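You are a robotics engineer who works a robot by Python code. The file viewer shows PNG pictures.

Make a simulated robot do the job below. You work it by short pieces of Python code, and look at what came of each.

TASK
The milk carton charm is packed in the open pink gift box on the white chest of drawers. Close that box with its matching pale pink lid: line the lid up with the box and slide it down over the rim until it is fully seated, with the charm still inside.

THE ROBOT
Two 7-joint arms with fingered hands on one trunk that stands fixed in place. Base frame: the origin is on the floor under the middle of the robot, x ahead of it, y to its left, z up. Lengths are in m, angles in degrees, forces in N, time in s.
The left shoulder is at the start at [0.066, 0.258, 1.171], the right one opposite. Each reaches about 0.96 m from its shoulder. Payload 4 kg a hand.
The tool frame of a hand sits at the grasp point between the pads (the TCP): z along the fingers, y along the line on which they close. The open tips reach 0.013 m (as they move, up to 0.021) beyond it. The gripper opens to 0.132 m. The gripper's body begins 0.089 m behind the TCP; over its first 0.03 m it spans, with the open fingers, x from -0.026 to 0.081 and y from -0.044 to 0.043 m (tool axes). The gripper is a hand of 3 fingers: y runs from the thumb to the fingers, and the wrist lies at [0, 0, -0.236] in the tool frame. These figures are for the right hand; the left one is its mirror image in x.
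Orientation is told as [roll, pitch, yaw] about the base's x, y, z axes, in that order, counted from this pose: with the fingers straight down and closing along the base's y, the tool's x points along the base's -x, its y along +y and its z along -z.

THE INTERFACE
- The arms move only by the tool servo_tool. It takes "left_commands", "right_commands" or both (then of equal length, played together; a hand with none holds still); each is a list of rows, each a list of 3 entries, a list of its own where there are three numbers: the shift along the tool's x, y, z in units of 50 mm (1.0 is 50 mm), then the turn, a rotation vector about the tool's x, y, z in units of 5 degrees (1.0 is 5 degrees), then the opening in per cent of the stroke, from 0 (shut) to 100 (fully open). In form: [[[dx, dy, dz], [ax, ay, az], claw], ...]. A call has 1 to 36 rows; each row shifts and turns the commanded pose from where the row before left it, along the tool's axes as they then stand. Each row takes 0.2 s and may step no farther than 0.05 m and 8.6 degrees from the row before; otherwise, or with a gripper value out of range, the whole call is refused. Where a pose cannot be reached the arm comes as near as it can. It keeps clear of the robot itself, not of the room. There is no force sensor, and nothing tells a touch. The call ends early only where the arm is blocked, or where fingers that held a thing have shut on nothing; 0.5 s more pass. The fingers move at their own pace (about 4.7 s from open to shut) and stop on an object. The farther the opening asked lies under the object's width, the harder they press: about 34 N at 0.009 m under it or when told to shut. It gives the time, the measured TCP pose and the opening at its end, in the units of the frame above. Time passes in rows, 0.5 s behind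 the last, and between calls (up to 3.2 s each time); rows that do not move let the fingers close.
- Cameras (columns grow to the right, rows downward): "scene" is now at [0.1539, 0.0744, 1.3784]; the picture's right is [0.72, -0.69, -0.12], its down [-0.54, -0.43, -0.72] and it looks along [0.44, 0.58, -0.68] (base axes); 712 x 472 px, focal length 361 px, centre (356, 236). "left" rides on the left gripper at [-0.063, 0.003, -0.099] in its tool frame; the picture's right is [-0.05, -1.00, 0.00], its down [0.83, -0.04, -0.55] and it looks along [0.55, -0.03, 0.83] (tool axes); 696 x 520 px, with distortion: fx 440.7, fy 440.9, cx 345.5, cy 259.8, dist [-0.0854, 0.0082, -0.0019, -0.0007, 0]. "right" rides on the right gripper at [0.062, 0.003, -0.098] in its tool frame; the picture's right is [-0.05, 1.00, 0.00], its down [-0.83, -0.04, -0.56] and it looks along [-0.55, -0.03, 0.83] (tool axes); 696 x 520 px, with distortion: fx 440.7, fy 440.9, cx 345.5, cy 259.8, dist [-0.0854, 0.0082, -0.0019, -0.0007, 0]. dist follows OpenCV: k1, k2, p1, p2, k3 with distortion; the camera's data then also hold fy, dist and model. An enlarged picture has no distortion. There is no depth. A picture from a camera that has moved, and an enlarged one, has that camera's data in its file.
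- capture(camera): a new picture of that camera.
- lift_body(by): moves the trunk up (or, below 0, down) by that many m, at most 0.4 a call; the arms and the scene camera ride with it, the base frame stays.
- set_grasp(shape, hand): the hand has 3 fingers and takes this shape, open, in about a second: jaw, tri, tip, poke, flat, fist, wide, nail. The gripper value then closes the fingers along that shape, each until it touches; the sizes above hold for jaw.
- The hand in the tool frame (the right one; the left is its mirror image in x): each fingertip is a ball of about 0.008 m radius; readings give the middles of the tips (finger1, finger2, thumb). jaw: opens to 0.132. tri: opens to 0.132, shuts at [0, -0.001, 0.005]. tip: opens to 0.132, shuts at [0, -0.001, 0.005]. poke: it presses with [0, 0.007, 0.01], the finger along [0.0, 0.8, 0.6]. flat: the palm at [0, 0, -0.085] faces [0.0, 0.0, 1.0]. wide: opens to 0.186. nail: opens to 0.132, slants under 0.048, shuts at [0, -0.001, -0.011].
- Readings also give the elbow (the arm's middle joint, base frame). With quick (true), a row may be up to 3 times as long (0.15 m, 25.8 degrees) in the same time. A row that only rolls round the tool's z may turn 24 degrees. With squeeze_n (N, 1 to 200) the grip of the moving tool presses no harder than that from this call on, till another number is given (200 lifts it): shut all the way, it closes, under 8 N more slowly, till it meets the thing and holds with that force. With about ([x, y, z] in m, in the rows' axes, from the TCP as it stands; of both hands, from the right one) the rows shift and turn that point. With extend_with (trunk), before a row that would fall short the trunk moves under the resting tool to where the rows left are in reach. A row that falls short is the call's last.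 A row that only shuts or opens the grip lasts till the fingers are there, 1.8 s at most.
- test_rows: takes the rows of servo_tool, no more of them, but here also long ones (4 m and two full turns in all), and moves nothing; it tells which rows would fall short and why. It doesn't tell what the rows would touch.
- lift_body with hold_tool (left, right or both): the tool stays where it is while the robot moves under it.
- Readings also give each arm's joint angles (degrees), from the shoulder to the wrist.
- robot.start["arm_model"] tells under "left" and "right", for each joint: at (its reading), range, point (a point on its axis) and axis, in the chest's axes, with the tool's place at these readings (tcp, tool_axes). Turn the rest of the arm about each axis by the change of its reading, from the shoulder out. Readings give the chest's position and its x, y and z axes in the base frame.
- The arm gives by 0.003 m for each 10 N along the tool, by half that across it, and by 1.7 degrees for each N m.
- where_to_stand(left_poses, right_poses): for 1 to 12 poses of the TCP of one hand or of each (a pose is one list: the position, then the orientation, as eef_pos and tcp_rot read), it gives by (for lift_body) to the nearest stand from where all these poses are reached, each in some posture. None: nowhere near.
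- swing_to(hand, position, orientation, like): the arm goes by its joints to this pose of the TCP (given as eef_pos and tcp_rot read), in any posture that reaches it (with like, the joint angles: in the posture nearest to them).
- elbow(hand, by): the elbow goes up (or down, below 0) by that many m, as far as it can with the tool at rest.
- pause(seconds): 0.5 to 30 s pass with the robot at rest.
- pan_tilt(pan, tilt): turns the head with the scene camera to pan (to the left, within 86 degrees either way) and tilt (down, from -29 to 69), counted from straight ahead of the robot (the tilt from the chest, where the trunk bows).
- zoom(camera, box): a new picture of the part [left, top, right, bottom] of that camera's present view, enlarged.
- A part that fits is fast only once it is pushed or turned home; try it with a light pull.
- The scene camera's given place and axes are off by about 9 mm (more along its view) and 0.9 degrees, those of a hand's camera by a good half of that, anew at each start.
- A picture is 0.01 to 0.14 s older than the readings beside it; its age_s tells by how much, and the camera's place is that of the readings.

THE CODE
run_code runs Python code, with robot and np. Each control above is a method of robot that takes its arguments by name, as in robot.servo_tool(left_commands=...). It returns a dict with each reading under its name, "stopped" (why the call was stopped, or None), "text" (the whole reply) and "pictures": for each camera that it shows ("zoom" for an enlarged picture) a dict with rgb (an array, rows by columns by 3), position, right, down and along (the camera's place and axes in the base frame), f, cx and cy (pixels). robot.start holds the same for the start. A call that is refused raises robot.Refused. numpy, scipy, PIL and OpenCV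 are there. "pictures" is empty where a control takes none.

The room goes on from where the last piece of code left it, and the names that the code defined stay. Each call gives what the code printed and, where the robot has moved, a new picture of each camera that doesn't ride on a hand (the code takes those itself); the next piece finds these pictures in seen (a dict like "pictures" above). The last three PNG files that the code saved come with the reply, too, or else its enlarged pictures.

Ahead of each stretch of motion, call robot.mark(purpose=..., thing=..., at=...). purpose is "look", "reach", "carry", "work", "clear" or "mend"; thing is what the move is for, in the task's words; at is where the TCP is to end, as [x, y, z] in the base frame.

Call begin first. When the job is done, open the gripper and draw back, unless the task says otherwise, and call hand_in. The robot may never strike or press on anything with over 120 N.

Request:
begin()

```text
The code runs in /workdir/runs/start0.
clock: 0.0
left_eef_pos: [0.4255, 0.5424, 1.0631]
left_tcp_rot: [-0.1, 0.1, 0.0]
left_grip_width: 0.1318
left_shape: jaw
left_fingertips: [[-0.0122, 0.0736, 0.0054], [0.0122, 0.0734, 0.0049], [-0.0001, -0.0749, 0.0039]]
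left_joint angles: [31.8, 111.8, -20.1, 98.4, -69.6, 90.4, -89.5]
left_elbow: [0.0477, 0.5772, 1.2901]
right_eef_pos: [0.5605, 0.067, 1.1018]
right_tcp_rot: [-0.1, 0.1, 0.0]
right_grip_width: 0.1318
right_shape: jaw
right_fingertips: [[0.0123, 0.0748, 0.0054], [-0.0121, 0.0739, 0.0056], [0.0011, -0.0743, 0.0042]]
right_joint angles: [99.2, 3.8, -64.4, 85.2, 87.1, -115.3, -9.4]
right_elbow: [0.4052, -0.2519, 1.1824]
trunk travel left (down, up): [-0.206, 0.256]
chest position: [0.0301, 0.0023, 1.1768]
chest axes: [[0.9853, -0.0004, -0.1708], [0.0, 1.0, -0.0024], [0.1708, 0.0024, 0.9853]]
head pan, tilt: [46.7, 36.3]
at 0 s; pictures: scene
```

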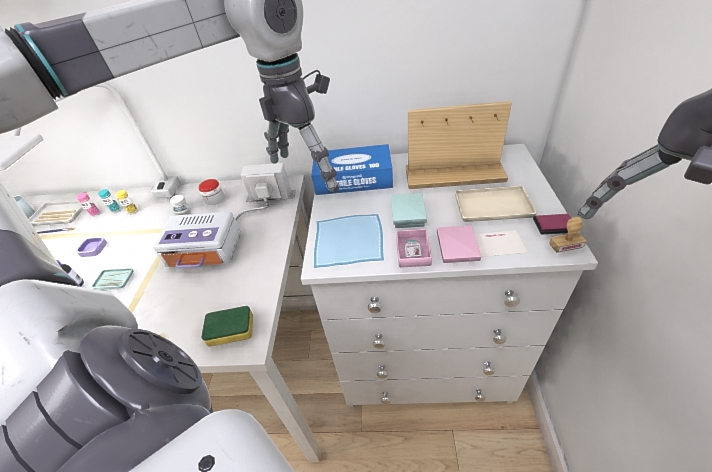

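```python
from PIL import Image
s=robot.start
print(s.keys())
print({k:v for k,v in s['pictures']['scene'].items() if k!='rgb'})
z=robot.zoom(camera='scene',box=[380,185,500,275])
Z0=z['pictures']['zoom']
print({k:v for k,v in Z0.items() if k!='rgb'}, Z0['rgb'].shape)
Image.fromarray(Z0['rgb']).save('z0.png')
L0=robot.capture(camera='left')['pictures']['left'];R0=robot.capture(camera='right')['pictures']['right']
Image.fromarray(L0['rgb']).save('l0.png');Image.fromarray(R0['rgb']).save('r0.png')
print({k:v for k,v in L0.items() if k!='rgb'})
print({k:v for k,v in R0.items() if k!='rgb'})
print(s['arm_model'])
```

```text
dict_keys(['stopped', 'text', 'clock', 'left_eef_pos', 'left_tcp_rot', 'left_grip_width', 'left_shape', 'left_fingertips', 'left_joint angles', 'left_elbow', 'right_eef_pos', 'right_tcp_rot', 'right_grip_width', 'right_shape', 'right_fingertips', 'right_joint angles', 'right_elbow', 'trunk travel left (down, up)', 'chest position', 'chest axes', 'head pan, tilt', 'pictures', 'arm_model'])
{'position': array([0.1539, 0.0744, 1.3784]), 'right': array([ 0.7169, -0.6862, -0.1227]), 'down': array([-0.5382, -0.433 , -0.7231]), 'along': array([ 0.4431,  0.5844, -0.6798]), 'f': 361.4, 'cx': 356.0, 'cy': 236.0, 'age_s': 0.035}
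{'position': array([0.1539, 0.0744, 1.3784]), 'right': array([ 0.7169, -0.6862, -0.1227]), 'down': array([-0.5382, -0.433 , -0.7231]), 'along': array([ 0.4431,  0.5844, -0.6798]), 'f': 1895.2, 'cx': -84.5, 'cy': 267.5, 'age_s': 0.035} (472, 712, 3)
{'position': array([0.4874, 0.5457, 1.1631]), 'right': array([ 5.350e-02, -9.985e-01,  8.000e-04]), 'down': array([-0.8292, -0.0441,  0.5572]), 'along': array([-0.5564, -0.0305, -0.8303]), 'f': 440.7, 'cx': 345.5, 'cy': 259.8, 'fy': 440.9, 'dist': array([-0.0854,  0.0082, -0.0019, -0.0007,  0.    ]), 'model': 'radial', 'age_s': 0.055}
{'position': array([0.5004, 0.0698, 1.1996]), 'right': array([ 0.0518,  0.9987, -0.0015]), 'down': array([ 0.8303, -0.0422,  0.5556]), 'along': array([ 0.5548, -0.0301, -0.8314]), 'f': 440.7, 'cx': 345.5, 'cy': 259.8, 'fy': 440.9, 'dist': array([-0.0854,  0.0082, -0.0019, -0.0007,  0.    ]), 'model': 'radial', 'age_s': 0.02}
{'left': {'at': [31.83, 111.79, -20.05, 98.35, -69.65, 90.42, -89.46], 'range': [[-66.0, 170.0], [-23.0, 147.0], [-147.0, 147.0], [2.0, 144.0], [-164.0, 164.0], [-115.0, 115.0], [-172.0, 172.0]], 'point': [[0.0354, 0.1818, 0.0008], [0.0353, 0.2553, 0.001], [0.0152, 0.3499, 0.0333], [-0.0013, 0.5744, 0.1158], [0.1142, 0.6029, 0.1482], [0.3627, 0.5355, 0.1936], [0.3722, 0.5357, 0.1395]], 'axis': [[0.0004, -1.0, -0.0024], [0.8476, -0.0009, 0.5307], [0.1974, -0.9277, -0.3169], [0.1721, 0.351, -0.9204], [-0.9835, 0.0089, -0.1805], [0.0081, 1.0, 0.0051], [-0.1734, -0.0036, 0.9848]], 'slides': [False, False, False, False, False, False, False], 'tcp': [0.4037, 0.5363, -0.0391], 'tool_axes': [[-0.9849, -0.0005, -0.1734], [-0.0011, 1.0, 0.0034], [0.1734, 0.0036, -0.9848]]}, 'right': {'at': [99.23, 3.82, -64.42, 85.18, 87.1, -115.34, -9.43], 'range': [[-66.0, 170.0], [-23.0, 147.0], [-147.0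, 147.0], [2.0, 144.0], [-164.0, 164.0], [-115.0, 115.0], [-172.0, 172.0]], 'point': [[0.0355, -0.1875, -0.0001], [0.0355, -0.261, -0.0003], [0.1358, -0.2678, 0.0164], [0.3695, -0.2553, 0.0691], [0.4088, -0.1537, 0.1267], [0.4901, 0.061, 0.2518], [0.4996, 0.0612, 0.1976]], 'axis': [[0.0004, -1.0, -0.0024], [0.1641, 0.0024, -0.9864], [0.9843, -0.0666, 0.1635], [-0.1762, -0.433, 0.884], [0.0709, 0.8901, 0.4502], [0.9717, -0.1636, 0.1706], [0.1735, 0.0035, -0.9848]], 'slides': [False, False, False, False, False, False, False], 'tcp': [0.5311, 0.0619, 0.019], 'tool_axes': [[-0.9848, -0.0002, -0.1735], [-0.0008, 1.0, 0.0034], [0.1735, 0.0035, -0.9848]]}}
at 0 s; pictures: z0.png, l0.png, r0.png
```

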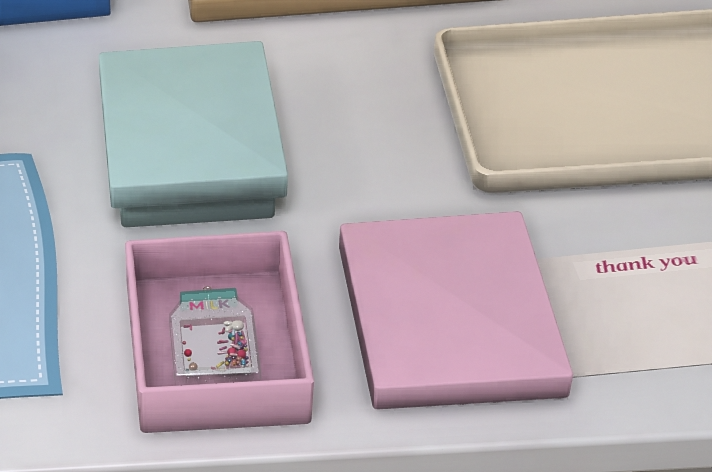

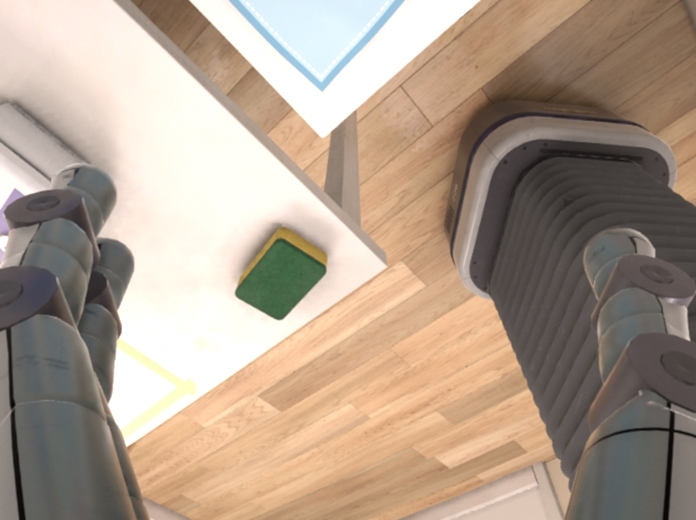

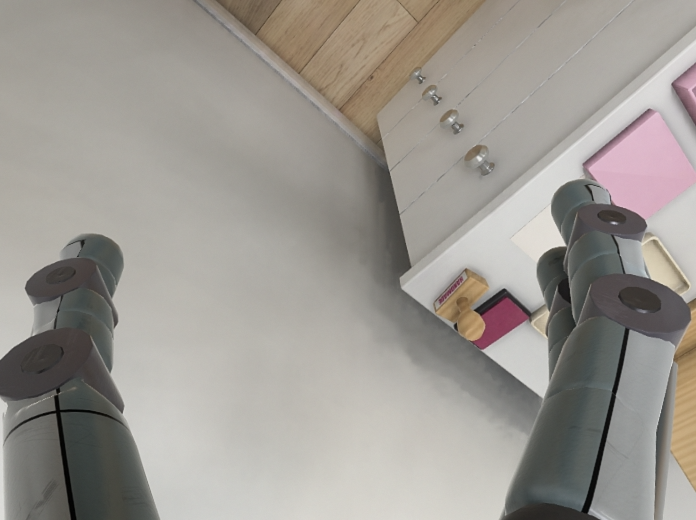

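```python
import cv2
from scipy.spatial.transform import Rotation as Rot
S0=robot.capture(camera='scene')['pictures']['scene']
def ray(c,u,v):
    if 'dist' in c and c['dist'] is not None:
        K=np.array([[c['f'],0,c['cx']],[0,c['fy'],c['cy']],[0,0,1]])
        x,y=cv2.undistortPoints(np.array([[[u,v]]],float),K,np.array(c['dist']))[0,0]
    else:
        x=(u-c['cx'])/c['f'];y=(v-c['cy'])/c.get('fy',c['f'])
    d=x*np.array(c['right'])+y*np.array(c['down'])+np.array(c['along'])
    return np.array(c['position']),d/np.linalg.norm(d)
def onz(c,u,v,z):
    p,d=ray(c,u,v);return p+d*(z-p[2])/d[2]
def tri(*rs):
    A=np.zeros((3,3));b=np.zeros(3)
    for p,d in rs:
        M=np.eye(3)-np.outer(d,d);A+=M;b+=M@p
    X=np.linalg.solve(A,b)
    return X,[round(float(np.linalg.norm(np.cross(X-p,d))),4) for p,d in rs]
def proj(c,X):
    X=np.atleast_2d(X)-np.array(c['position'])
    P=np.stack([X@np.array(c['right']),X@np.array(c['down']),X@np.array(c['along'])],1)
    if 'dist' in c and c['dist'] is not None:
        K=np.array([[c['f'],0,c['cx']],[0,c['fy'],c['cy']],[0,0,1]])
        return cv2.projectPoints(P,np.zeros(3),np.zeros(3),K,np.array(c['dist'],float))[0][:,0]
    return np.stack([c['cx']+c['f']*P[:,0]/P[:,2],c['cy']+c.get('fy',c['f'])*P[:,1]/P[:,2]],1)
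def zoom(cam,box,name=None):
    c=robot.zoom(camera=cam,box=box)['pictures']['zoom']
    if name: Image.fromarray(c['rgb']).save(name)
    return c
np.set_printoptions(precision=4,suppress=True)
ZB=zoom('scene',[385,222,445,272],'zb.png')
ZL=zoom('scene',[428,218,488,268],'zl.png')
ZR=zoom('right',[556,60,696,230],'zr.png')
for c in (ZB,ZL,ZR): print({k:v for k,v in c.items() if k!='rgb'},c['rgb'].shape)
print(tri(ray(S0,301,279),ray(L0,323,137)))
print(tri(ray(S0,315,267),ray(L0,322,91)))
print(tri(ray(S0,597,263),ray(R0,401,278)))
print(tri(ray(Z0,373,392),ray(R0,656,109)))
print(tri(ray(Z0,573,378),ray(R0,586,165)))
```

```text
{'position': array([0.1539, 0.0744, 1.3784]), 'right': array([ 0.7169, -0.6862, -0.1227]), 'down': array([-0.5382, -0.433 , -0.7231]), 'along': array([ 0.4431,  0.5844, -0.6798]), 'f': 3411.3, 'cx': -201.0, 'cy': 132.2, 'age_s': 0.035} (472, 712, 3)
{'position': array([0.1539, 0.0744, 1.3784]), 'right': array([ 0.7169, -0.6862, -0.1227]), 'down': array([-0.5382, -0.433 , -0.7231]), 'along': array([ 0.4431,  0.5844, -0.6798]), 'f': 3411.3, 'cx': -606.9, 'cy': 169.9, 'age_s': 0.035} (472, 712, 3)
{'position': array([0.5004, 0.0698, 1.1996]), 'right': array([ 0.0518,  0.9987, -0.0015]), 'down': array([ 0.8303, -0.0422,  0.5556]), 'along': array([ 0.5548, -0.0301, -0.8314]), 'f': 1233.3, 'cx': -392.5, 'cy': 601.7, 'age_s': 0.02} (517, 696, 3)
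(array([0.3645, 0.5607, 0.8038]), [0.0046, 0.0046])
(array([0.4036, 0.5616, 0.8079]), [0.0035, 0.0035])
(array([0.8364, 0.1352, 0.7451]), [0.0124, 0.0124])
(array([0.6302, 0.3916, 0.7526]), [0.0052, 0.0052])
(array([0.6922, 0.3319, 0.7498]), [0.0064, 0.0064])
at 0 s; pictures: zb.png, zl.png, zr.png
```

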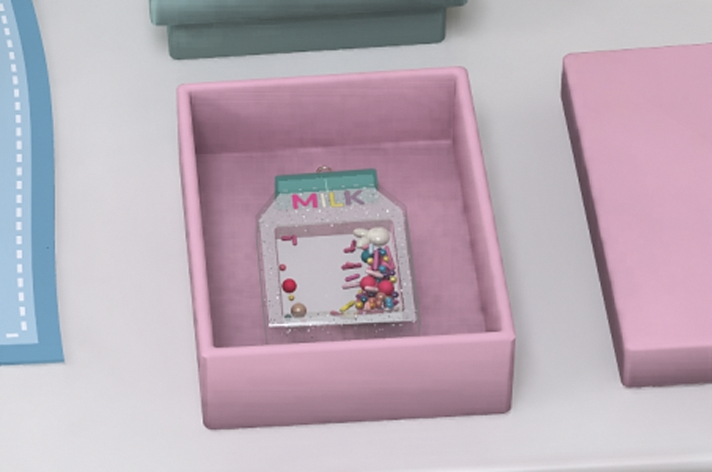

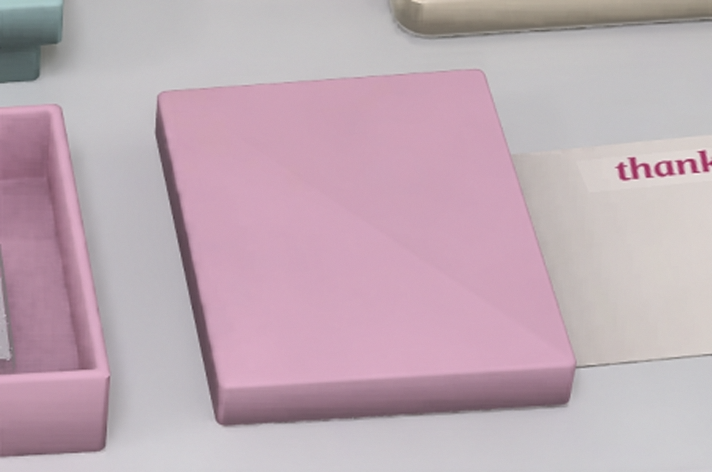

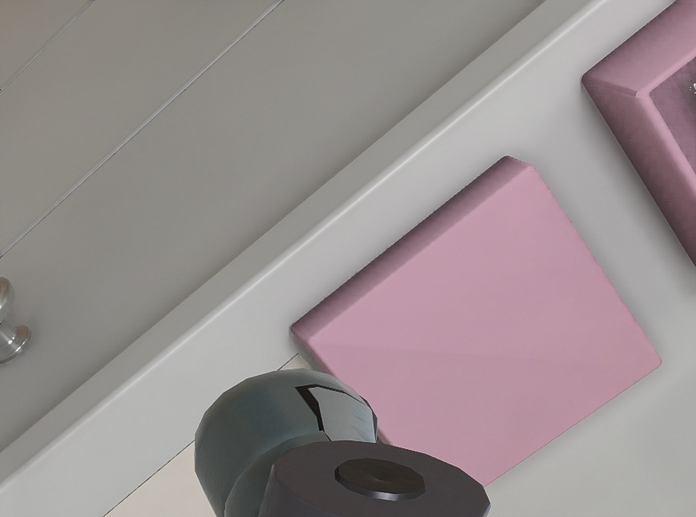

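```python
def Rtool(rpy):
    return Rot.from_euler('xyz',rpy,degrees=True).as_matrix()@np.diag([-1,1,-1.])
for h in ('left','right'):
    T=np.array(s[h+'_eef_pos'])+np.array(s[h+'_fingertips'])@Rtool(s[h+'_tcp_rot']).T
    print(h,T,proj(S0,T),proj(L0 if h=='left' else R0,T))
ZA=zoom('scene',[255,135,355,205],'za.png')
ZC=zoom('scene',[555,185,615,280],'zc.png')
ZD=zoom('scene',[290,205,400,295],'zd.png')
```

```text
left [[0.4377 0.616  1.0576]
 [0.4133 0.6158 1.0581]
 [0.4256 0.4675 1.0593]] [[285.4995 151.0425]
 [274.5721 156.7049]
 [333.1732 181.3671]] [[ 71.2869 181.6227]
 [ 94.149  259.0034]
 [604.8125 248.6448]]
right [[ 0.5482  0.1418  1.0963]
 [ 0.5726  0.1409  1.096 ]
 [ 0.5594 -0.0073  1.0977]] [[597.3409 202.7031]
 [607.0301 192.629 ]
 [782.8895 258.5025]] [[631.2788 179.7184]
 [603.3303 257.4508]
 [ 82.023  243.906 ]]
at 0 s; pictures: za.png, zc.png, zd.png
```

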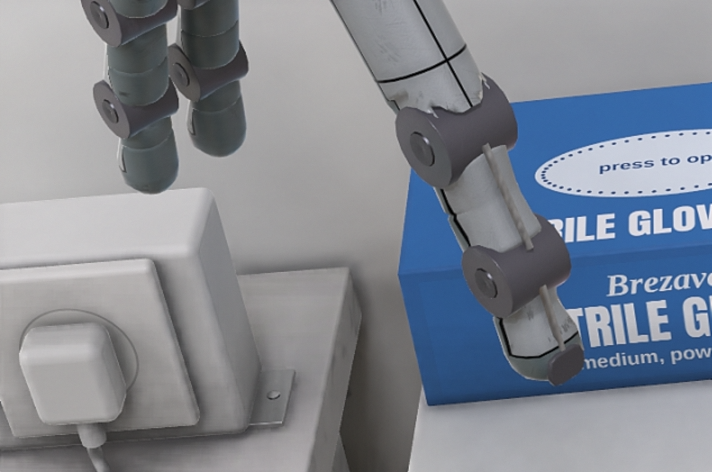

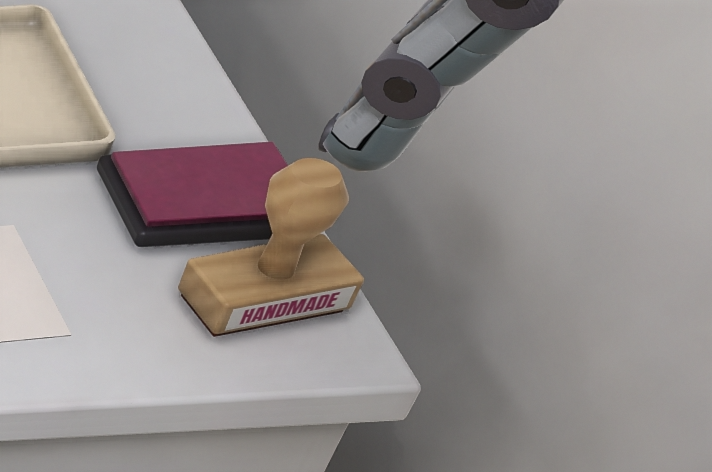

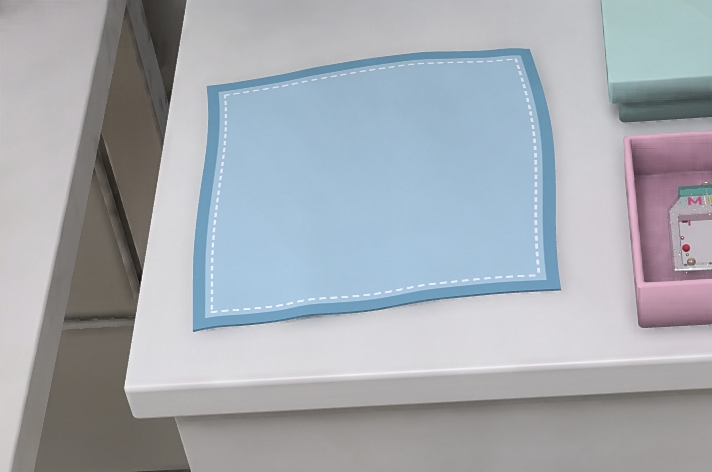

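```python
ZLa=zoom('left',[230,20,430,170],'a.png')
ZLb=zoom('left',[215,190,415,340],'b.png')
ZRa=zoom('right',[380,210,580,360],'c.png')
```

```text
at 0 s; pictures: a.png, b.png, c.png
```

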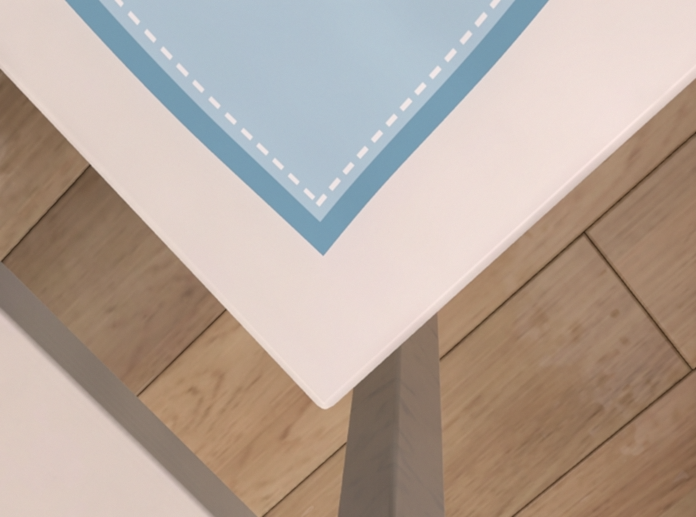

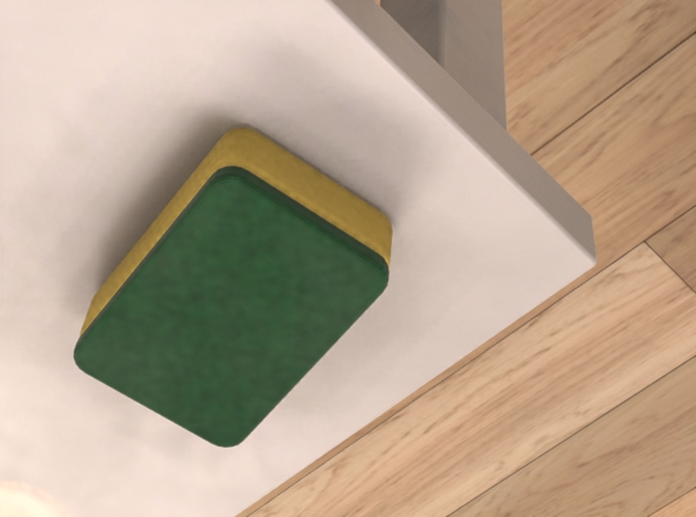

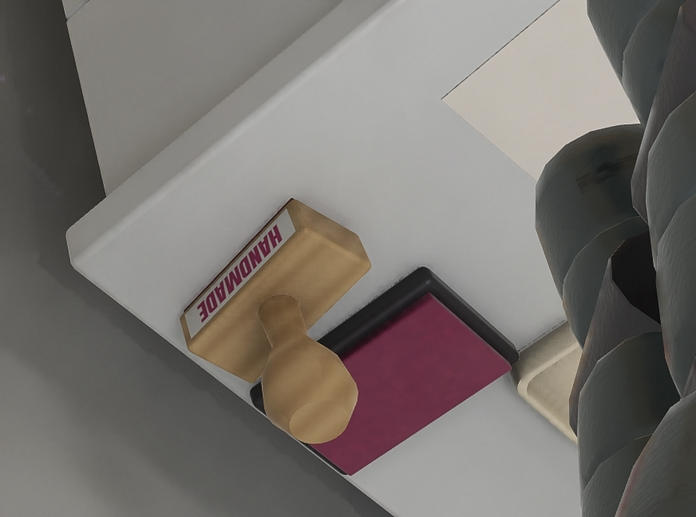

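```python
ZE=zoom('scene',[185,295,305,380],'d.png')
ZF=zoom('scene',[350,280,550,412],'e.png')
ZRb=zoom('right',[360,50,550,190],'f.png')
```

```text
at 0 s; pictures: d.png, e.png, f.png
```

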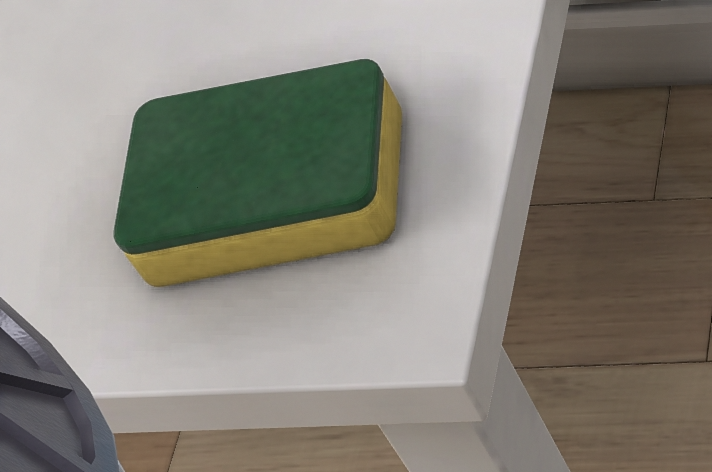

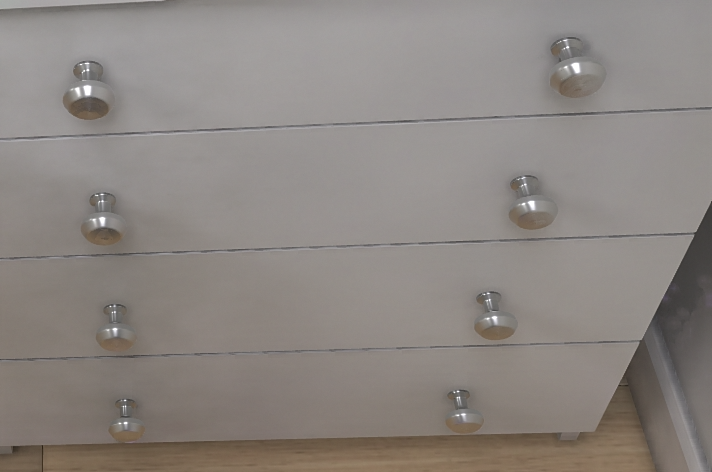

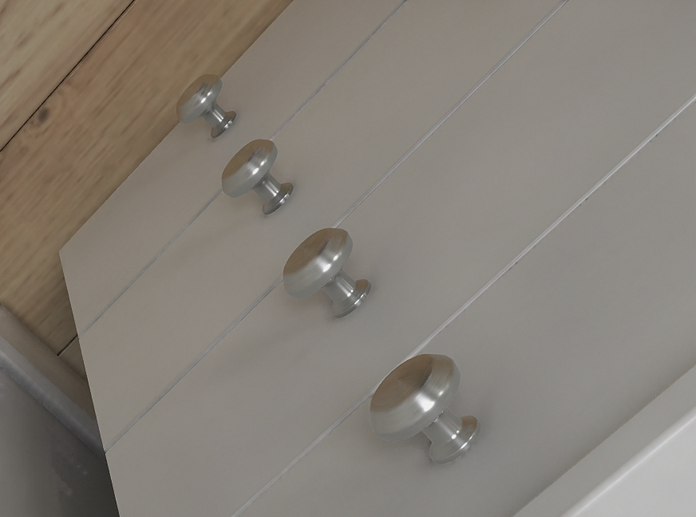

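```python
from scipy.optimize import least_squares
def corr(c,e):
    Rm=np.stack([c['right'],c['down'],c['along']],1)
    U,_,Vt=np.linalg.svd(Rm);Rm=U@Vt
    R2=Rm@Rot.from_rotvec(e[3:]).as_matrix()
    d=dict(c);d['position']=np.array(c['position'])+Rm@e[:3];d['right'],d['down'],d['along']=R2.T
    return d
def rect(cx,cy,yaw,w,l,z,sx,sy):
    # u: to the right along the chest front, v: to the back
    u=np.array([np.cos(yaw),np.sin(yaw),0]);v=np.array([-np.sin(yaw),np.cos(yaw),0])
    return np.array([cx,cy,z])+u*sx*w/2+v*sy*l/2
class P:
    def __init__(s,**k):
        s.k={a:np.atleast_1d(np.array(b,float)) for a,b in k.items()}
    def vec(s): return np.concatenate(list(s.k.values()))
    def un(s,x):
        o={};i=0
        for a,b in s.k.items(): o[a]=x[i:i+len(b)];i+=len(b)
        return o
tips={h:np.array(s[h+'_eef_pos'])+np.array(s[h+'_fingertips'])@Rtool(s[h+'_tcp_rot']).T for h in ('left','right')}
init=dict(eS=np.zeros(6),eL=np.zeros(6),eR=np.zeros(6),zt=0.78,cl=[.41,.57],cl2=[.42,.57],FL=[.37,.57],FR=[.8,.13],card=[.72,.25],ink=[.78,.22,.82,.27,.87,.2,.8],tab=[.2,.48,.75],
 kR=[.65,.25],kL=[.45,.45],kz=[.68,.5,.33,.17],lid=[.65,.38,-.75,.085,.1,.018],box=[.57,.45,-.75,.08,.095,.03])
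def res0(p):
    r=[]
    def ob(c,e,X,uv,sg=1.5): r.extend((proj(corr(c,p[e]),np.array(X))[0]-uv)/sg)
    zt=p['zt'][0]
    ob(ZD,'eS',[*p['cl'],zt+.001],(193,331));ob(ZLa,'eL',[*p['cl'],zt+.001],(324,255))
    ob(ZD,'eS',[*p['cl2'],zt+.001],(211.5,312));ob(ZLa,'eL',[*p['cl2'],zt+.001],(319,205))
    ob(ZD,'eS',[*p['FL'],zt-.001],(125,387),3);ob(ZLa,'eL',[*p['FL'],zt-.001],(325,409),3)
    ob(ZC,'eS',[*p['FR'],zt-.001],(421,386),3);ob(ZRa,'eR',[*p['FR'],zt-.001],(71,265),3)
    ob(ZC,'eS',[*p['card'],zt],(71,335));ob(ZRa,'eR',[*p['card'],zt],(442,98))
    k=p['ink']
    for i,(a,b) in enumerate([((146,222),(429,293)),((111,153),(511,365)),((272,142),(350,475))]):
        X=[k[2*i],k[2*i+1],k[6]];ob(ZC,'eS',X,a,2);ob(ZRa,'eR',X,b,2)
    ob(ZE,'eS',p['tab'],(465,385),2);ob(ZLb,'eL',p['tab'],(596,263),2)
    for i,(a,b,c) in enumerate(zip([(578,76),(533,212),(496,325),(464,421)],[(415,396),(318,262),(250,167),(200,97)],[(89,101),(104,229),(116,337),(127,430)])):
        ob(ZF,'eS',[*p['kR'],p['kz'][i]],a);ob(ZRb,'eR',[*p['kR'],p['kz'][i]],b,2);ob(ZF,'eS',[*p['kL'],p['kz'][i]],c)
    l=p['lid'];b=p['box']
    LP=lambda sx,sy,t:rect(*l[:5],zt+t*l[5],sx,sy)
    BP=lambda sx,sy,t:rect(*b[:5],zt+t*b[5],sx,sy)
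    for q,uv in [((-1,1,1),(157,92)),((1,1,1),(485,68)),((1,-1,1),(577,365)),((-1,-1,1),(220,389)),((-1,-1,0),(218,427)),((1,-1,0),(573,404))]: ob(ZL,'eS',LP(*q),uv,3)
    for q,uv in [((-1,-1,1),(531,164)),((-1,1,1),(664,363)),((-1,-1,0),(507,153)),((1,-1,0),(288,328))]: ob(ZR,'eR',LP(*q),uv,2.5)
    for q,uv in [((-1,1,1),(177,84)),((1,1,1),(467,66)),((1,-1,1),(518,339)),((-1,-1,1),(199,356)),((-1,-1,0),(203,431)),((1,-1,0),(512,412))]: ob(ZB,'eS',BP(*q),uv,3)
    for q,uv in [((1,-1,1),(637,95)),((1,-1,0),(580,78))]: ob(ZR,'eR',BP(*q),uv,2.5)
    for X,uv in zip(tips['left'],[(218,130),(150,167),(540,350)]): ob(ZA,'eS',X,uv,8)
    ob(ZC,'eS',tips['right'][0],(358,140),30)
    for X,uv in zip(tips['left'],[(85,188),(108,260),(618,255)]): ob(L0,'eL',X,uv,8)
    for X,uv in zip(tips['right'],[(582,205),(558,265),(92,258)]): ob(R0,'eR',X,uv,30)
    r.extend(p['eS']/np.array([.006,.006,.012,.01,.01,.01]))
    for e in ('eL','eR'): r.extend(p[e]/np.array([.0035,.0035,.007,.006,.006,.006]))
    return np.array(r)
PP=P(**init)
sol=least_squares(lambda x:res0(PP.un(x)),PP.vec(),x_scale=.01)
p0=PP.un(sol.x);sd=PP.un(np.sqrt(np.diag(np.linalg.inv(sol.jac.T@sol.jac))))
for k in p0: print(k,p0[k],sd[k])
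print(np.round(sol.fun,1),sol.cost)
```

```text
eS [-0.005  -0.0106 -0.0172 -0.0093  0.0164 -0.0107] [0.0025 0.0025 0.0037 0.0037 0.0033 0.0028]
eL [-0.0033 -0.0011 -0.0006  0.001  -0.0033 -0.0015] [0.0015 0.0014 0.0021 0.0048 0.0051 0.0049]
eR [ 0.0025 -0.0028 -0.0144  0.0031  0.0096 -0.004 ] [0.0025 0.002  0.0021 0.0028 0.0032 0.0033]
zt [0.8013] [0.0029]
cl [0.4057 0.5639] [0.0013 0.0017]
cl2 [0.4169 0.5654] [0.0013 0.0017]
FL [0.3679 0.5629] [0.0015 0.0018]
FR [0.8045 0.1262] [0.0034 0.0028]
card [0.7416 0.2436] [0.0028 0.0022]
ink [0.8134 0.248  0.8474 0.2819 0.8992 0.2316 0.8125] [0.0045 0.0027 0.0049 0.0029 0.0054 0.0029 0.0045]
tab [0.2044 0.4874 0.7483] [0.0021 0.002  0.0036]
kR [0.6864 0.2268] [0.0031 0.0024]
kL [0.4674 0.4445] [0.0022 0.0023]
kz [0.6977 0.5338 0.3576 0.1665] [0.0045 0.0059 0.0078 0.0103]
lid [ 0.6647  0.3666 -0.7809  0.0789  0.0989  0.0126] [0.0023 0.0018 0.0055 0.0007 0.0011 0.0008]
box [ 0.5863  0.4298 -0.786   0.0701  0.0891  0.0251] [0.0019 0.0017 0.0068 0.0007 0.0011 0.0008]
[ 0.1 -0.6  0.1  0.2 -0.2  0.9 -0.1 -0.3  0.3 -0.1 -0.1  0.2  0.2  0.
  0.2 -0.1 -0.2 -0.2 -0.2 -0.1  0.6  0.9  0.7  0.3 -0.1  0.3  0.   0.2
 -0.2 -0.2 -0.2 -0.1 -0.  -0.   0.  -0.  -0.5  0.3 -0.2  0.1 -0.2 -0.5
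  0.  -0.1  0.1 -0.2 -0.2  0.1  0.1 -0.2  0.2  0.1  0.3  0.3  0.6 -0.
  0.  -0.1  0.1  0.2 -0.2 -0.2 -0.6  0.5  0.8  0.5  0.5 -0.3  0.  -0.6
 -0.4  0.1  0.4 -0.1  0.1  0.   0.1  0.2 -0.4 -0.2 -0.4  0.1  0.2 -0.1
 -0.4 -0.4  0.4 -0.  -0.1 -0.5  0.1  0.2 -0.3 -0.2 -0.1 -0.2  0.   0.
 -0.5  0.1 -0.7 -0.9 -0.3 -0.1  0.2 -0.2 -0.   0.4 -0.2 -0.2  0.2 -0.1
  0.2  0.1  0.1 -0.1 -0.8 -1.8 -1.4 -0.9  1.6 -1.1 -1.  -0.3 -0.1  0.2
 -0.5 -0.3  0.7 -0.8 -2.1  0.5  1.6 -0.7] 16.027611268501715
at 0 s; pictures: none, as the robot has not moved
```

```python
from scipy.spatial.transform import Slerp
from scipy.interpolate import CubicSpline
cS=lambda c:corr(c,p0['eS'])
print('green lid corners',[onz(cS(Z0),*uv,0.83) for uv in [(109,187),(287,176),(99,53),(263,41)]])
def rows_from(p,R,poses,claws):
    rows=[]
    for (q,Q),c in zip(poses,claws):
        rows.append([list(map(float,R.T@(q-p)/0.05)),list(map(float,np.degrees(Rot.from_matrix(R.T@Q).as_rotvec())/5)),float(c)])
        p,R=q,Q
    return rows
def path(p,R,pts,R1,n,c0,c1):
    pts=np.array([p]+list(pts),float)
    d=np.r_[0,np.cumsum(np.linalg.norm(np.diff(pts,axis=0),axis=1)+1e-9)];d/=d[-1]
    cs=CubicSpline(d,pts,bc_type='natural')
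    t=np.arange(1,n+1)/n;t=t*t*(3-2*t)
    sl=Slerp([0,1],Rot.from_matrix([R,R1]))
    return rows_from(p,R,[(cs(a),sl(min(a,1)).as_matrix()) for a in t],c0+(c1-c0)*t)
cp=np.array(s['left_eef_pos']);cR=Rtool(s['left_tcp_rot'])
RG=Rtool([0,0,45.1])
A=np.array([0.590,0.428,0.925]);B=np.array([0.6647,0.3666,0.862]);C=np.array([0.6647,0.3666,0.82])
r1=path(cp,cR,[A],RG,11,100,68)
r2=path(A,RG,[B],RG,6,68,68)
r3=path(B,RG,[C],RG,4,68,68)
r4=path(C,RG,[[0.586,0.43,0.83]],RG,5,68,68)
print(robot.test_rows(left_commands=r1+r2+r3+r4)['text'])
```

```text
green lid corners [array([0.6122, 0.5123, 0.83  ]), array([0.6676, 0.4562, 0.83  ]), array([0.6821, 0.5813, 0.83  ]), array([0.738 , 0.5256, 0.83  ])]
every row is in reach
left fingertips at the last pose, as now bent (base frame): [[0.541, 0.489, 0.827], [0.524, 0.472, 0.827], [0.638, 0.376, 0.828]]
at 0 s; pictures: scene
```

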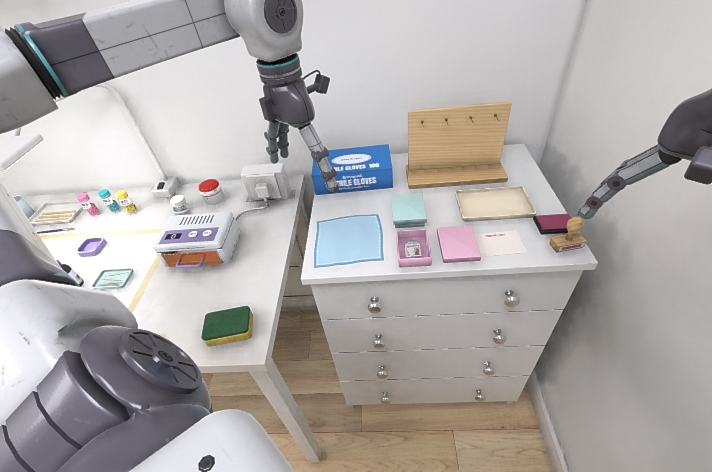

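```python
A=np.array([0.600,0.430,0.915])
robot.mark(purpose='reach',thing='pale pink lid',at=[0.665,0.367,0.822])
r1=path(cp,cR,[A],RG,11,100,68)
oA=robot.servo_tool(left_commands=r1);print(oA['text'])
cp,cR=A,RG
LA=robot.capture(camera='left')['pictures']['left'];Image.fromarray(LA['rgb']).save('a.png')
LAz=zoom('left',[170,0,490,240],'b.png')
SA=zoom('scene',[360,150,500,275],'c.png')
```

```text
clock: 3.4
left_eef_pos: [0.5981, 0.4285, 0.9161]
left_tcp_rot: [0.0, 0.1, 45.2]
left_grip_width: 0.0889
left_shape: jaw
left_fingertips: [[-0.0124, 0.0527, 0.0052], [0.0115, 0.053, 0.0049], [0.0, -0.0546, 0.0033]]
left_joint angles: [-37.1, 132.7, 17.8, 81.0, -52.4, 62.5, -38.8]
left_elbow: [0.2588, 0.5007, 1.3129]
right_eef_pos: [0.5607, 0.0667, 1.1018]
right_tcp_rot: [-0.1, 0.1, 0.0]
right_grip_width: 0.1318
right_shape: jaw
right_fingertips: [[0.0123, 0.0748, 0.0054], [-0.0121, 0.0739, 0.0056], [0.0011, -0.0743, 0.0042]]
right_joint angles: [99.3, 3.8, -64.4, 85.3, 87.2, -115.5, -9.3]
right_elbow: [0.4052, -0.2519, 1.1824]
left joints allow a turn about the tool's z of: [140.0, -220.0]
trunk travel left (down, up): [-0.206, 0.256]
chest position: [0.032, 0.0021, 1.1774]
chest axes: [[0.9851, -0.0004, -0.1718], [0.0, 1.0, -0.0019], [0.1718, 0.0019, 0.9851]]
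head pan, tilt: [46.7, 36.3]
at 3 s; pictures: scene, a.png, b.png, c.png
```

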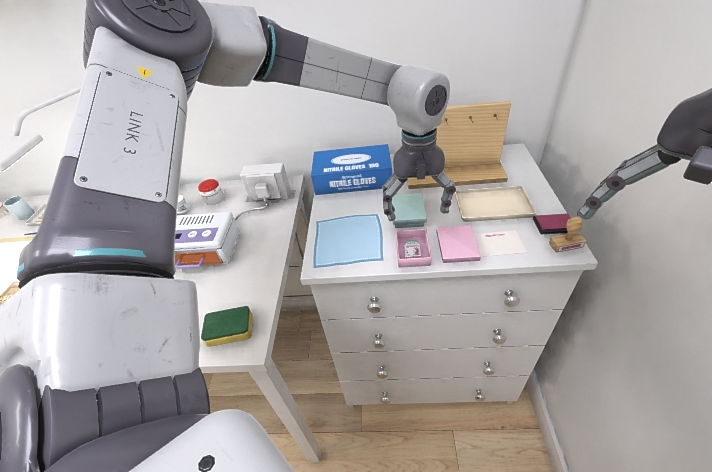

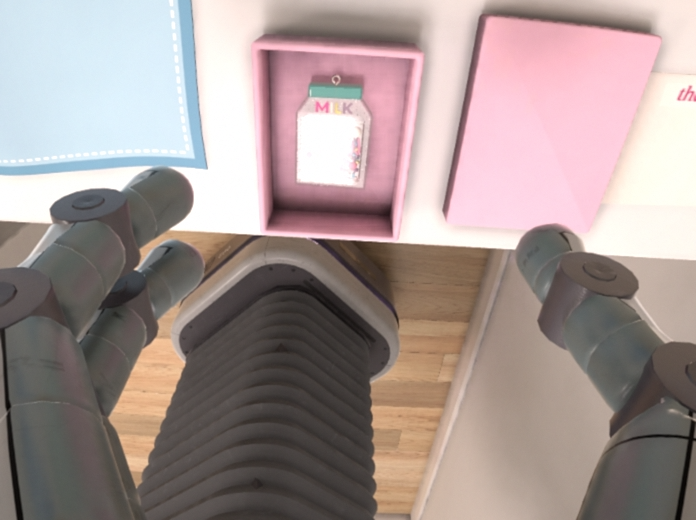

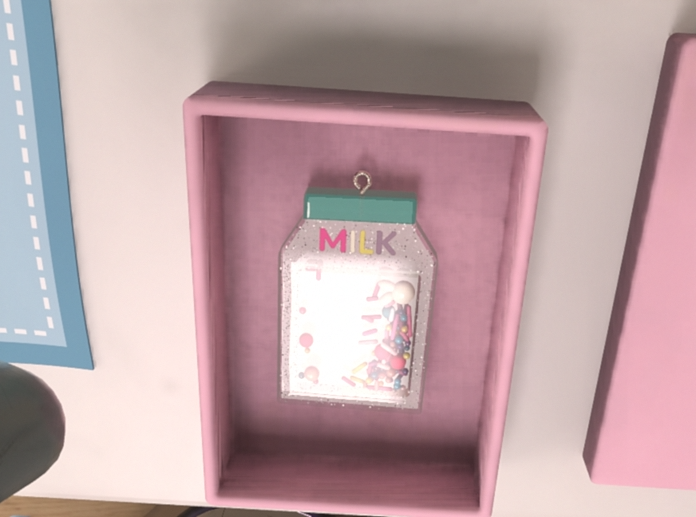

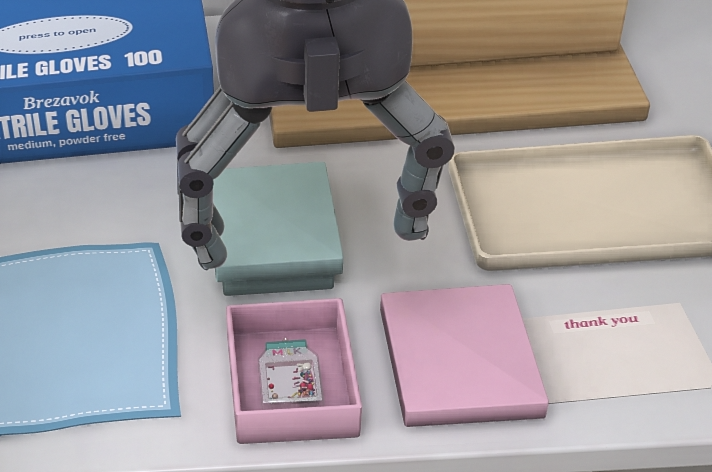

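```python
LA1=zoom('left',[180,20,490,252],'a.png')
LA2=zoom('left',[375,5,690,245],'b.png')
SA1=zoom('scene',[365,165,475,228],'c.png')
for c in (LA,LA1,SA,SA1): print({k:v for k,v in c.items() if k!='rgb'})
```

```text
{'position': array([0.6388, 0.4758, 1.0159]), 'right': array([ 0.747 , -0.6649, -0.001 ]), 'down': array([-0.552 , -0.621 ,  0.5564]), 'along': array([-0.3706, -0.415 , -0.831 ]), 'f': 440.7, 'cx': 345.5, 'cy': 259.8, 'fy': 440.9, 'dist': array([-0.0854,  0.0082, -0.0019, -0.0007,  0.    ]), 'model': 'radial', 'age_s': 0.055}
{'position': array([0.6388, 0.4758, 1.0159]), 'right': array([ 0.747 , -0.6649, -0.001 ]), 'down': array([-0.552 , -0.621 ,  0.5564]), 'along': array([-0.3706, -0.415 , -0.831 ]), 'f': 948.2, 'cx': 371.3, 'cy': 533.8, 'age_s': 0.055}
{'position': array([0.1553, 0.0737, 1.3783]), 'right': array([ 0.7168, -0.6862, -0.1237]), 'down': array([-0.5389, -0.4326, -0.7228]), 'along': array([ 0.4425,  0.5848, -0.6799]), 'f': 1364.5, 'cx': 76.6, 'cy': 324.7, 'age_s': 0.035}
{'position': array([0.1553, 0.0737, 1.3783]), 'right': array([ 0.7168, -0.6862, -0.1237]), 'down': array([-0.5389, -0.4326, -0.7228]), 'along': array([ 0.4425,  0.5848, -0.6799]), 'f': 2339.0, 'cx': -58.3, 'cy': 491.7, 'age_s': 0.035}
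at 3 s; pictures: a.png, b.png, c.png
```

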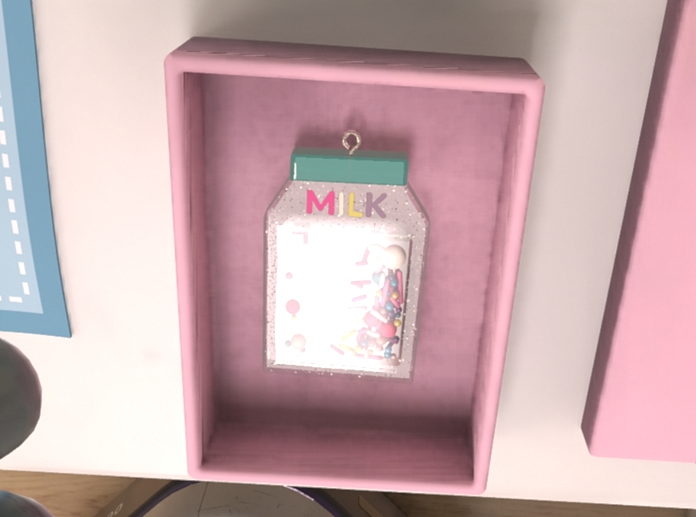

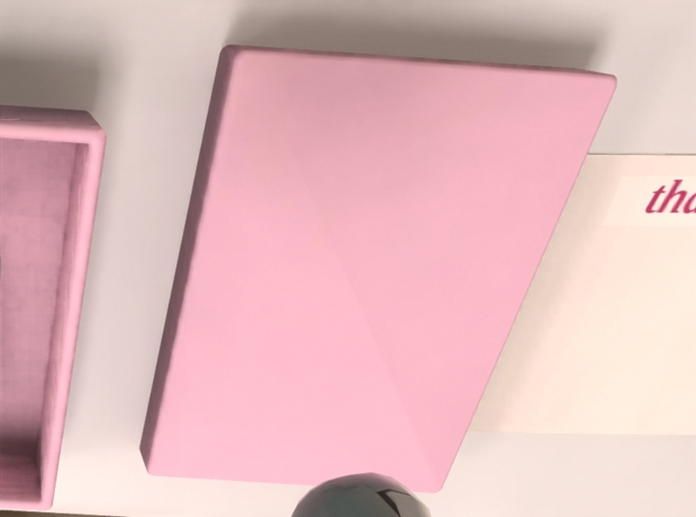

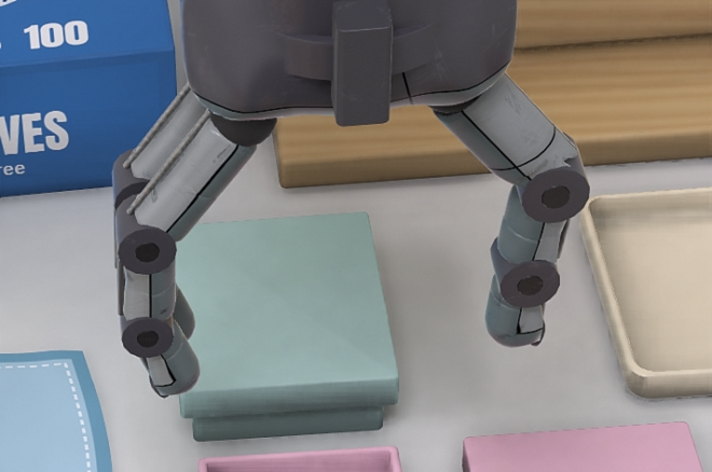

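```python
def shift(c,d):
    e=dict(c);e['position']=np.array(c['position'])+d[:3]
    Q=Rot.from_rotvec(d[3:]).as_matrix()
    for k in ('right','down','along'): e[k]=Q@np.array(c[k])
    return e
def tipsof(o): return np.array(o['left_eef_pos'])+np.array(o['left_fingertips'])@Rtool(o['left_tcp_rot']).T
SG=np.array([.001,.001,.001,.002,.002,.002])
def res1(p):
    r=list(res0(p))
    def ob(c,e,X,uv,sg=1.5,d='dA'): r.extend((proj(shift(corr(c,p[e]),p[d]) if d else corr(c,p[e]),np.array(X))[0]-uv)/sg)
    zt=p['zt'][0];l=p['lid'];b=p['box']
    LP=lambda sx,sy,t:rect(*l[:5],zt+t*l[5],sx,sy)
    BP=lambda sx,sy,t:rect(*b[:5],zt+t*b[5],sx,sy)
    ob(LA1,'eL',[*p['cl3'],zt+.001],(71,337));ob(ZD,'eS',[*p['cl3'],zt+.001],(561,289),d=None)
    for k,a,c in [('b1',(293,306),(289,285)),('b2',(298,342),(298,310))]:
        ob(LA1,'eL',p[k],a);ob(ZB,'eS',p[k],c,d=None)
    for q,uv in [((-1,1,1),(164,56)),((1,1,1),(546,79)),((1,-1,1),(485,494)),((-1,-1,1),(188,478)),((-1,1,0),(189,37)),((1,1,0),(527,57))]: ob(LA1,'eL',BP(*q),uv,2)
    for q,uv in [((-1,1,1),(233,49)),((1,1,1),(620,74)),((1,-1,1),(441,494)),((-1,-1,1),(148,475)),((-1,-1,0),(138,449)),((-1,1,0),(220,44))]: ob(LA2,'eL',LP(*q),uv,2)
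    T=tipsof(oA)
    ob(SA1,'eS',T[1],(175,372),5,d=None);ob(SA1,'eS',T[2],(513,321),5,d=None)
    r.extend(p['dA']/SG)
    return np.array(r)
def solve(f,init):
    PP=P(**init)
    sol=least_squares(lambda x:f(PP.un(x)),PP.vec(),x_scale=.01)
    p=PP.un(sol.x);sd=PP.un(np.sqrt(np.diag(np.linalg.inv(sol.jac.T@sol.jac))))
    return p,sd,sol
p1,sd,sol=solve(res1,dict(p0,dA=np.zeros(6),cl3=[.52,.45],b1=[.58,.43,.81],b2=[.58,.43,.81]))
for k in ('eS','eL','eR','dA','zt','lid','box','b1'): print(k,p1[k],sd[k])
print(np.round(sol.fun[-50:],1),sol.cost)
U=np.array([1,-1,0])/2**.5;V=np.array([1,1,0])/2**.5
l=p1['lid'];b=p1['box']
print('yaws',np.degrees([l[2],b[2]]),'gap',(l[:2]-b[:2])@U[:2]-(l[3]+b[3])/2,'dv',(l[:2]-b[:2])@V[:2])
def on_tool_x(c,uv,o,x):
    p,d=ray(c,*uv);R=Rtool(o['left_tcp_rot']);p=R.T@(p-np.array(o['left_eef_pos']));d=R.T@d
    return p+d*(x-p[0])/d[0]
c=corr(SA1,p1['eS'])
for n,uv,x in [('f dist',(147,336),.0225),('f dist outer',(122,336),.0225),('f mid',(147,251),.0235),('f mid out',(119,251),.0235),('f tip',(175,372),.012),('f tip out',(151,385),.012),('f tip in',(200,370),.012),('t dist',(529,284),.0115),('t dist out',(559,284),.0115),('t mid',(556,196),.013),('t tip',(513,321),0),('t tip in',(485,321),0),('t tip out',(545,330),0)]:
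    print(n,on_tool_x(c,uv,oA,x))
c=corr(LA,p1['eL'])
for n,uv,x in [('f dist',(88,201),-.0225),('t dist',(600,271),-.0115),('f tip',(160,198),-.012),('f2 tip',(176,266),.012),('t tip',(550,256),0)]: print(n,on_tool_x(c,uv,oA,x))
c=corr(Z0,p1['eS'])
print('green lid front, from box centre',[(onz(c,*uv,p1['zt'][0]+.029)-[*b[:2],0])@V for uv in [(109,187),(287,176)]])
```

```text
eS [-0.0052 -0.0109 -0.0165 -0.0096  0.0159 -0.0111] [0.0023 0.0023 0.0028 0.0032 0.003  0.0023]
eL [-0.0022 -0.001  -0.0016  0.001  -0.0073 -0.0056] [0.0012 0.0012 0.0013 0.0036 0.0041 0.0036]
eR [ 0.003  -0.0028 -0.0144  0.0031  0.0101 -0.0043] [0.002  0.0017 0.0018 0.0026 0.0028 0.0031]
dA [ 0.0002 -0.0004  0.0002 -0.0001  0.0006  0.0001] [0.0009 0.0008 0.0009 0.0019 0.0019 0.0019]
zt [0.8007] [0.0014]
lid [ 0.6646  0.3673 -0.7811  0.0792  0.0986  0.0134] [0.0012 0.0011 0.0042 0.0004 0.0005 0.0005]
box [ 0.5865  0.4309 -0.7836  0.0697  0.0892  0.0253] [0.001  0.0009 0.0043 0.0004 0.0005 0.0005]
b1 [0.5722 0.4339 0.8084] [0.001  0.001  0.0015]
[-2.1  0.5  1.7 -0.7  0.  -0.  -0.1  0.1 -0.1 -0.   0.1  0.  -0.  -0.
  0.   0.  -0.1 -0.9 -0.3 -0.1  0.1  0.1  0.2  0.1 -0.7  0.2  0.5  1.2
  1.3  0.1 -0.3 -0.1  0.  -1.6 -0.5  0.   0.2  1.3 -0.4  0.1 -0.3 -0.1
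  0.4 -0.3  0.2 -0.4  0.2 -0.1  0.3  0.1] 23.390009841049874
yaws [-44.7553 -44.8988] gap 0.02567649033942955 dv 0.010234556831887237
f dist [ 0.0225  0.0607 -0.0197]
f dist outer [ 0.0225  0.0683 -0.0204]
f mid [ 0.0235  0.0593 -0.0531]
f mid out [ 0.0235  0.0675 -0.0538]
f tip [0.012  0.0525 0.0047]
f tip out [0.012  0.0602 0.0095]
f tip in [0.012  0.0447 0.0046]
t dist [ 0.0115 -0.0554 -0.0202]
t dist out [ 0.0115 -0.0644 -0.0194]
t mid [ 0.013  -0.0607 -0.0539]
t tip [ 0.     -0.054   0.0038]
t tip in [ 0.     -0.0453  0.003 ]
t tip out [ 0.     -0.0642  0.0084]
f dist [-0.0225  0.0577 -0.0222]
t dist [-0.0115 -0.0527 -0.0216]
f tip [-0.012   0.0531  0.0014]
f2 tip [0.012  0.0539 0.005 ]
t tip [ 0.     -0.0537  0.0023]
green lid front, from box centre [np.float64(0.07633038018290779), np.float64(0.07584201406882114)]
at 3 s; pictures: none, as the robot has not moved
```

```python
cp=np.array(oA['left_eef_pos'])+p1['dA'][:3]
B=np.array([0.6646,0.3673,0.842])
robot.mark(purpose='reach',thing='pale pink lid',at=[0.665,0.367,0.815])
def bez(p,R,ctrl,R1,n,c0,c1):
    pts=np.array([p]+list(ctrl),float)
    def ev(t):
        q=pts
        while len(q)>1: q=q[:-1]*(1-t)+q[1:]*t
        return q[0]
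    t=np.arange(1,n+1)/n;t=t*t*(3-2*t)
    sl=Slerp([0,1],Rot.from_matrix([R,R1]))
    return rows_from(p,R,[(ev(a),sl(min(a,1)).as_matrix()) for a in t],c0+(c1-c0)*t)
r2=bez(cp,cR,[B+[0,0,0.04],B],RG,8,64,64)
oB=robot.servo_tool(left_commands=r2);print(oB['text'])
cp=B
LB=robot.capture(camera='left')['pictures']['left'];Image.fromarray(LB['rgb']).save('a.png')
SB=zoom('scene',[390,200,500,273],'c.png')
def overlay(c,cc,boxes,name,sc=1):
    im=cv2.resize(np.ascontiguousarray(c['rgb']),None,fx=sc,fy=sc,interpolation=cv2.INTER_CUBIC)
    for pts in boxes:
        for q in proj(cc,pts):
            if np.abs(q).max()<5000: cv2.circle(im,tuple(int(round(a*sc*16)) for a in q),24,(255,0,0),-1,cv2.LINE_AA,4)
    Image.fromarray(im).save(name)
def corners(b,z0): return np.array([rect(*b[:5],z0+t*b[5],sx,sy) for t in (0,1) for sx,sy in ((-1,-1),(1,-1),(1,1),(-1,1))])
overlay(LB,corr(LB,p1['eL']),[corners(p1['lid'],p1['zt'][0]),corners(p1['box'],p1['zt'][0])],'a.png',2)
```

```text
clock: 5.5
left_eef_pos: [0.6659, 0.3693, 0.8446]
left_tcp_rot: [0.0, 0.2, 45.2]
left_grip_width: 0.0826
left_shape: jaw
left_fingertips: [[-0.0121, 0.0498, 0.0054], [0.0113, 0.0501, 0.0049], [0.0001, -0.0504, 0.0042]]
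left_joint angles: [-55.9, 145.3, 24.4, 66.0, -44.3, 57.9, -39.2]
left_elbow: [0.3397, 0.4423, 1.2632]
right_eef_pos: [0.5607, 0.0668, 1.1018]
right_tcp_rot: [-0.1, 0.1, 0.0]
right_grip_width: 0.1318
right_shape: jaw
right_fingertips: [[0.0123, 0.0748, 0.0054], [-0.0121, 0.0739, 0.0056], [0.0011, -0.0743, 0.0042]]
right_joint angles: [99.3, 3.7, -64.4, 85.3, 87.2, -115.5, -9.2]
right_elbow: [0.4052, -0.2519, 1.1824]
left joints allow a turn about the tool's z of: [130.0, -210.0]
trunk travel left (down, up): [-0.206, 0.256]
chest position: [0.0324, 0.0025, 1.176]
chest axes: [[0.9851, -0.0003, -0.1722], [0.0, 1.0, -0.0017], [0.1722, 0.0016, 0.9851]]
head pan, tilt: [46.7, 36.3]
at 5 s; pictures: scene, c.png, a.png
```

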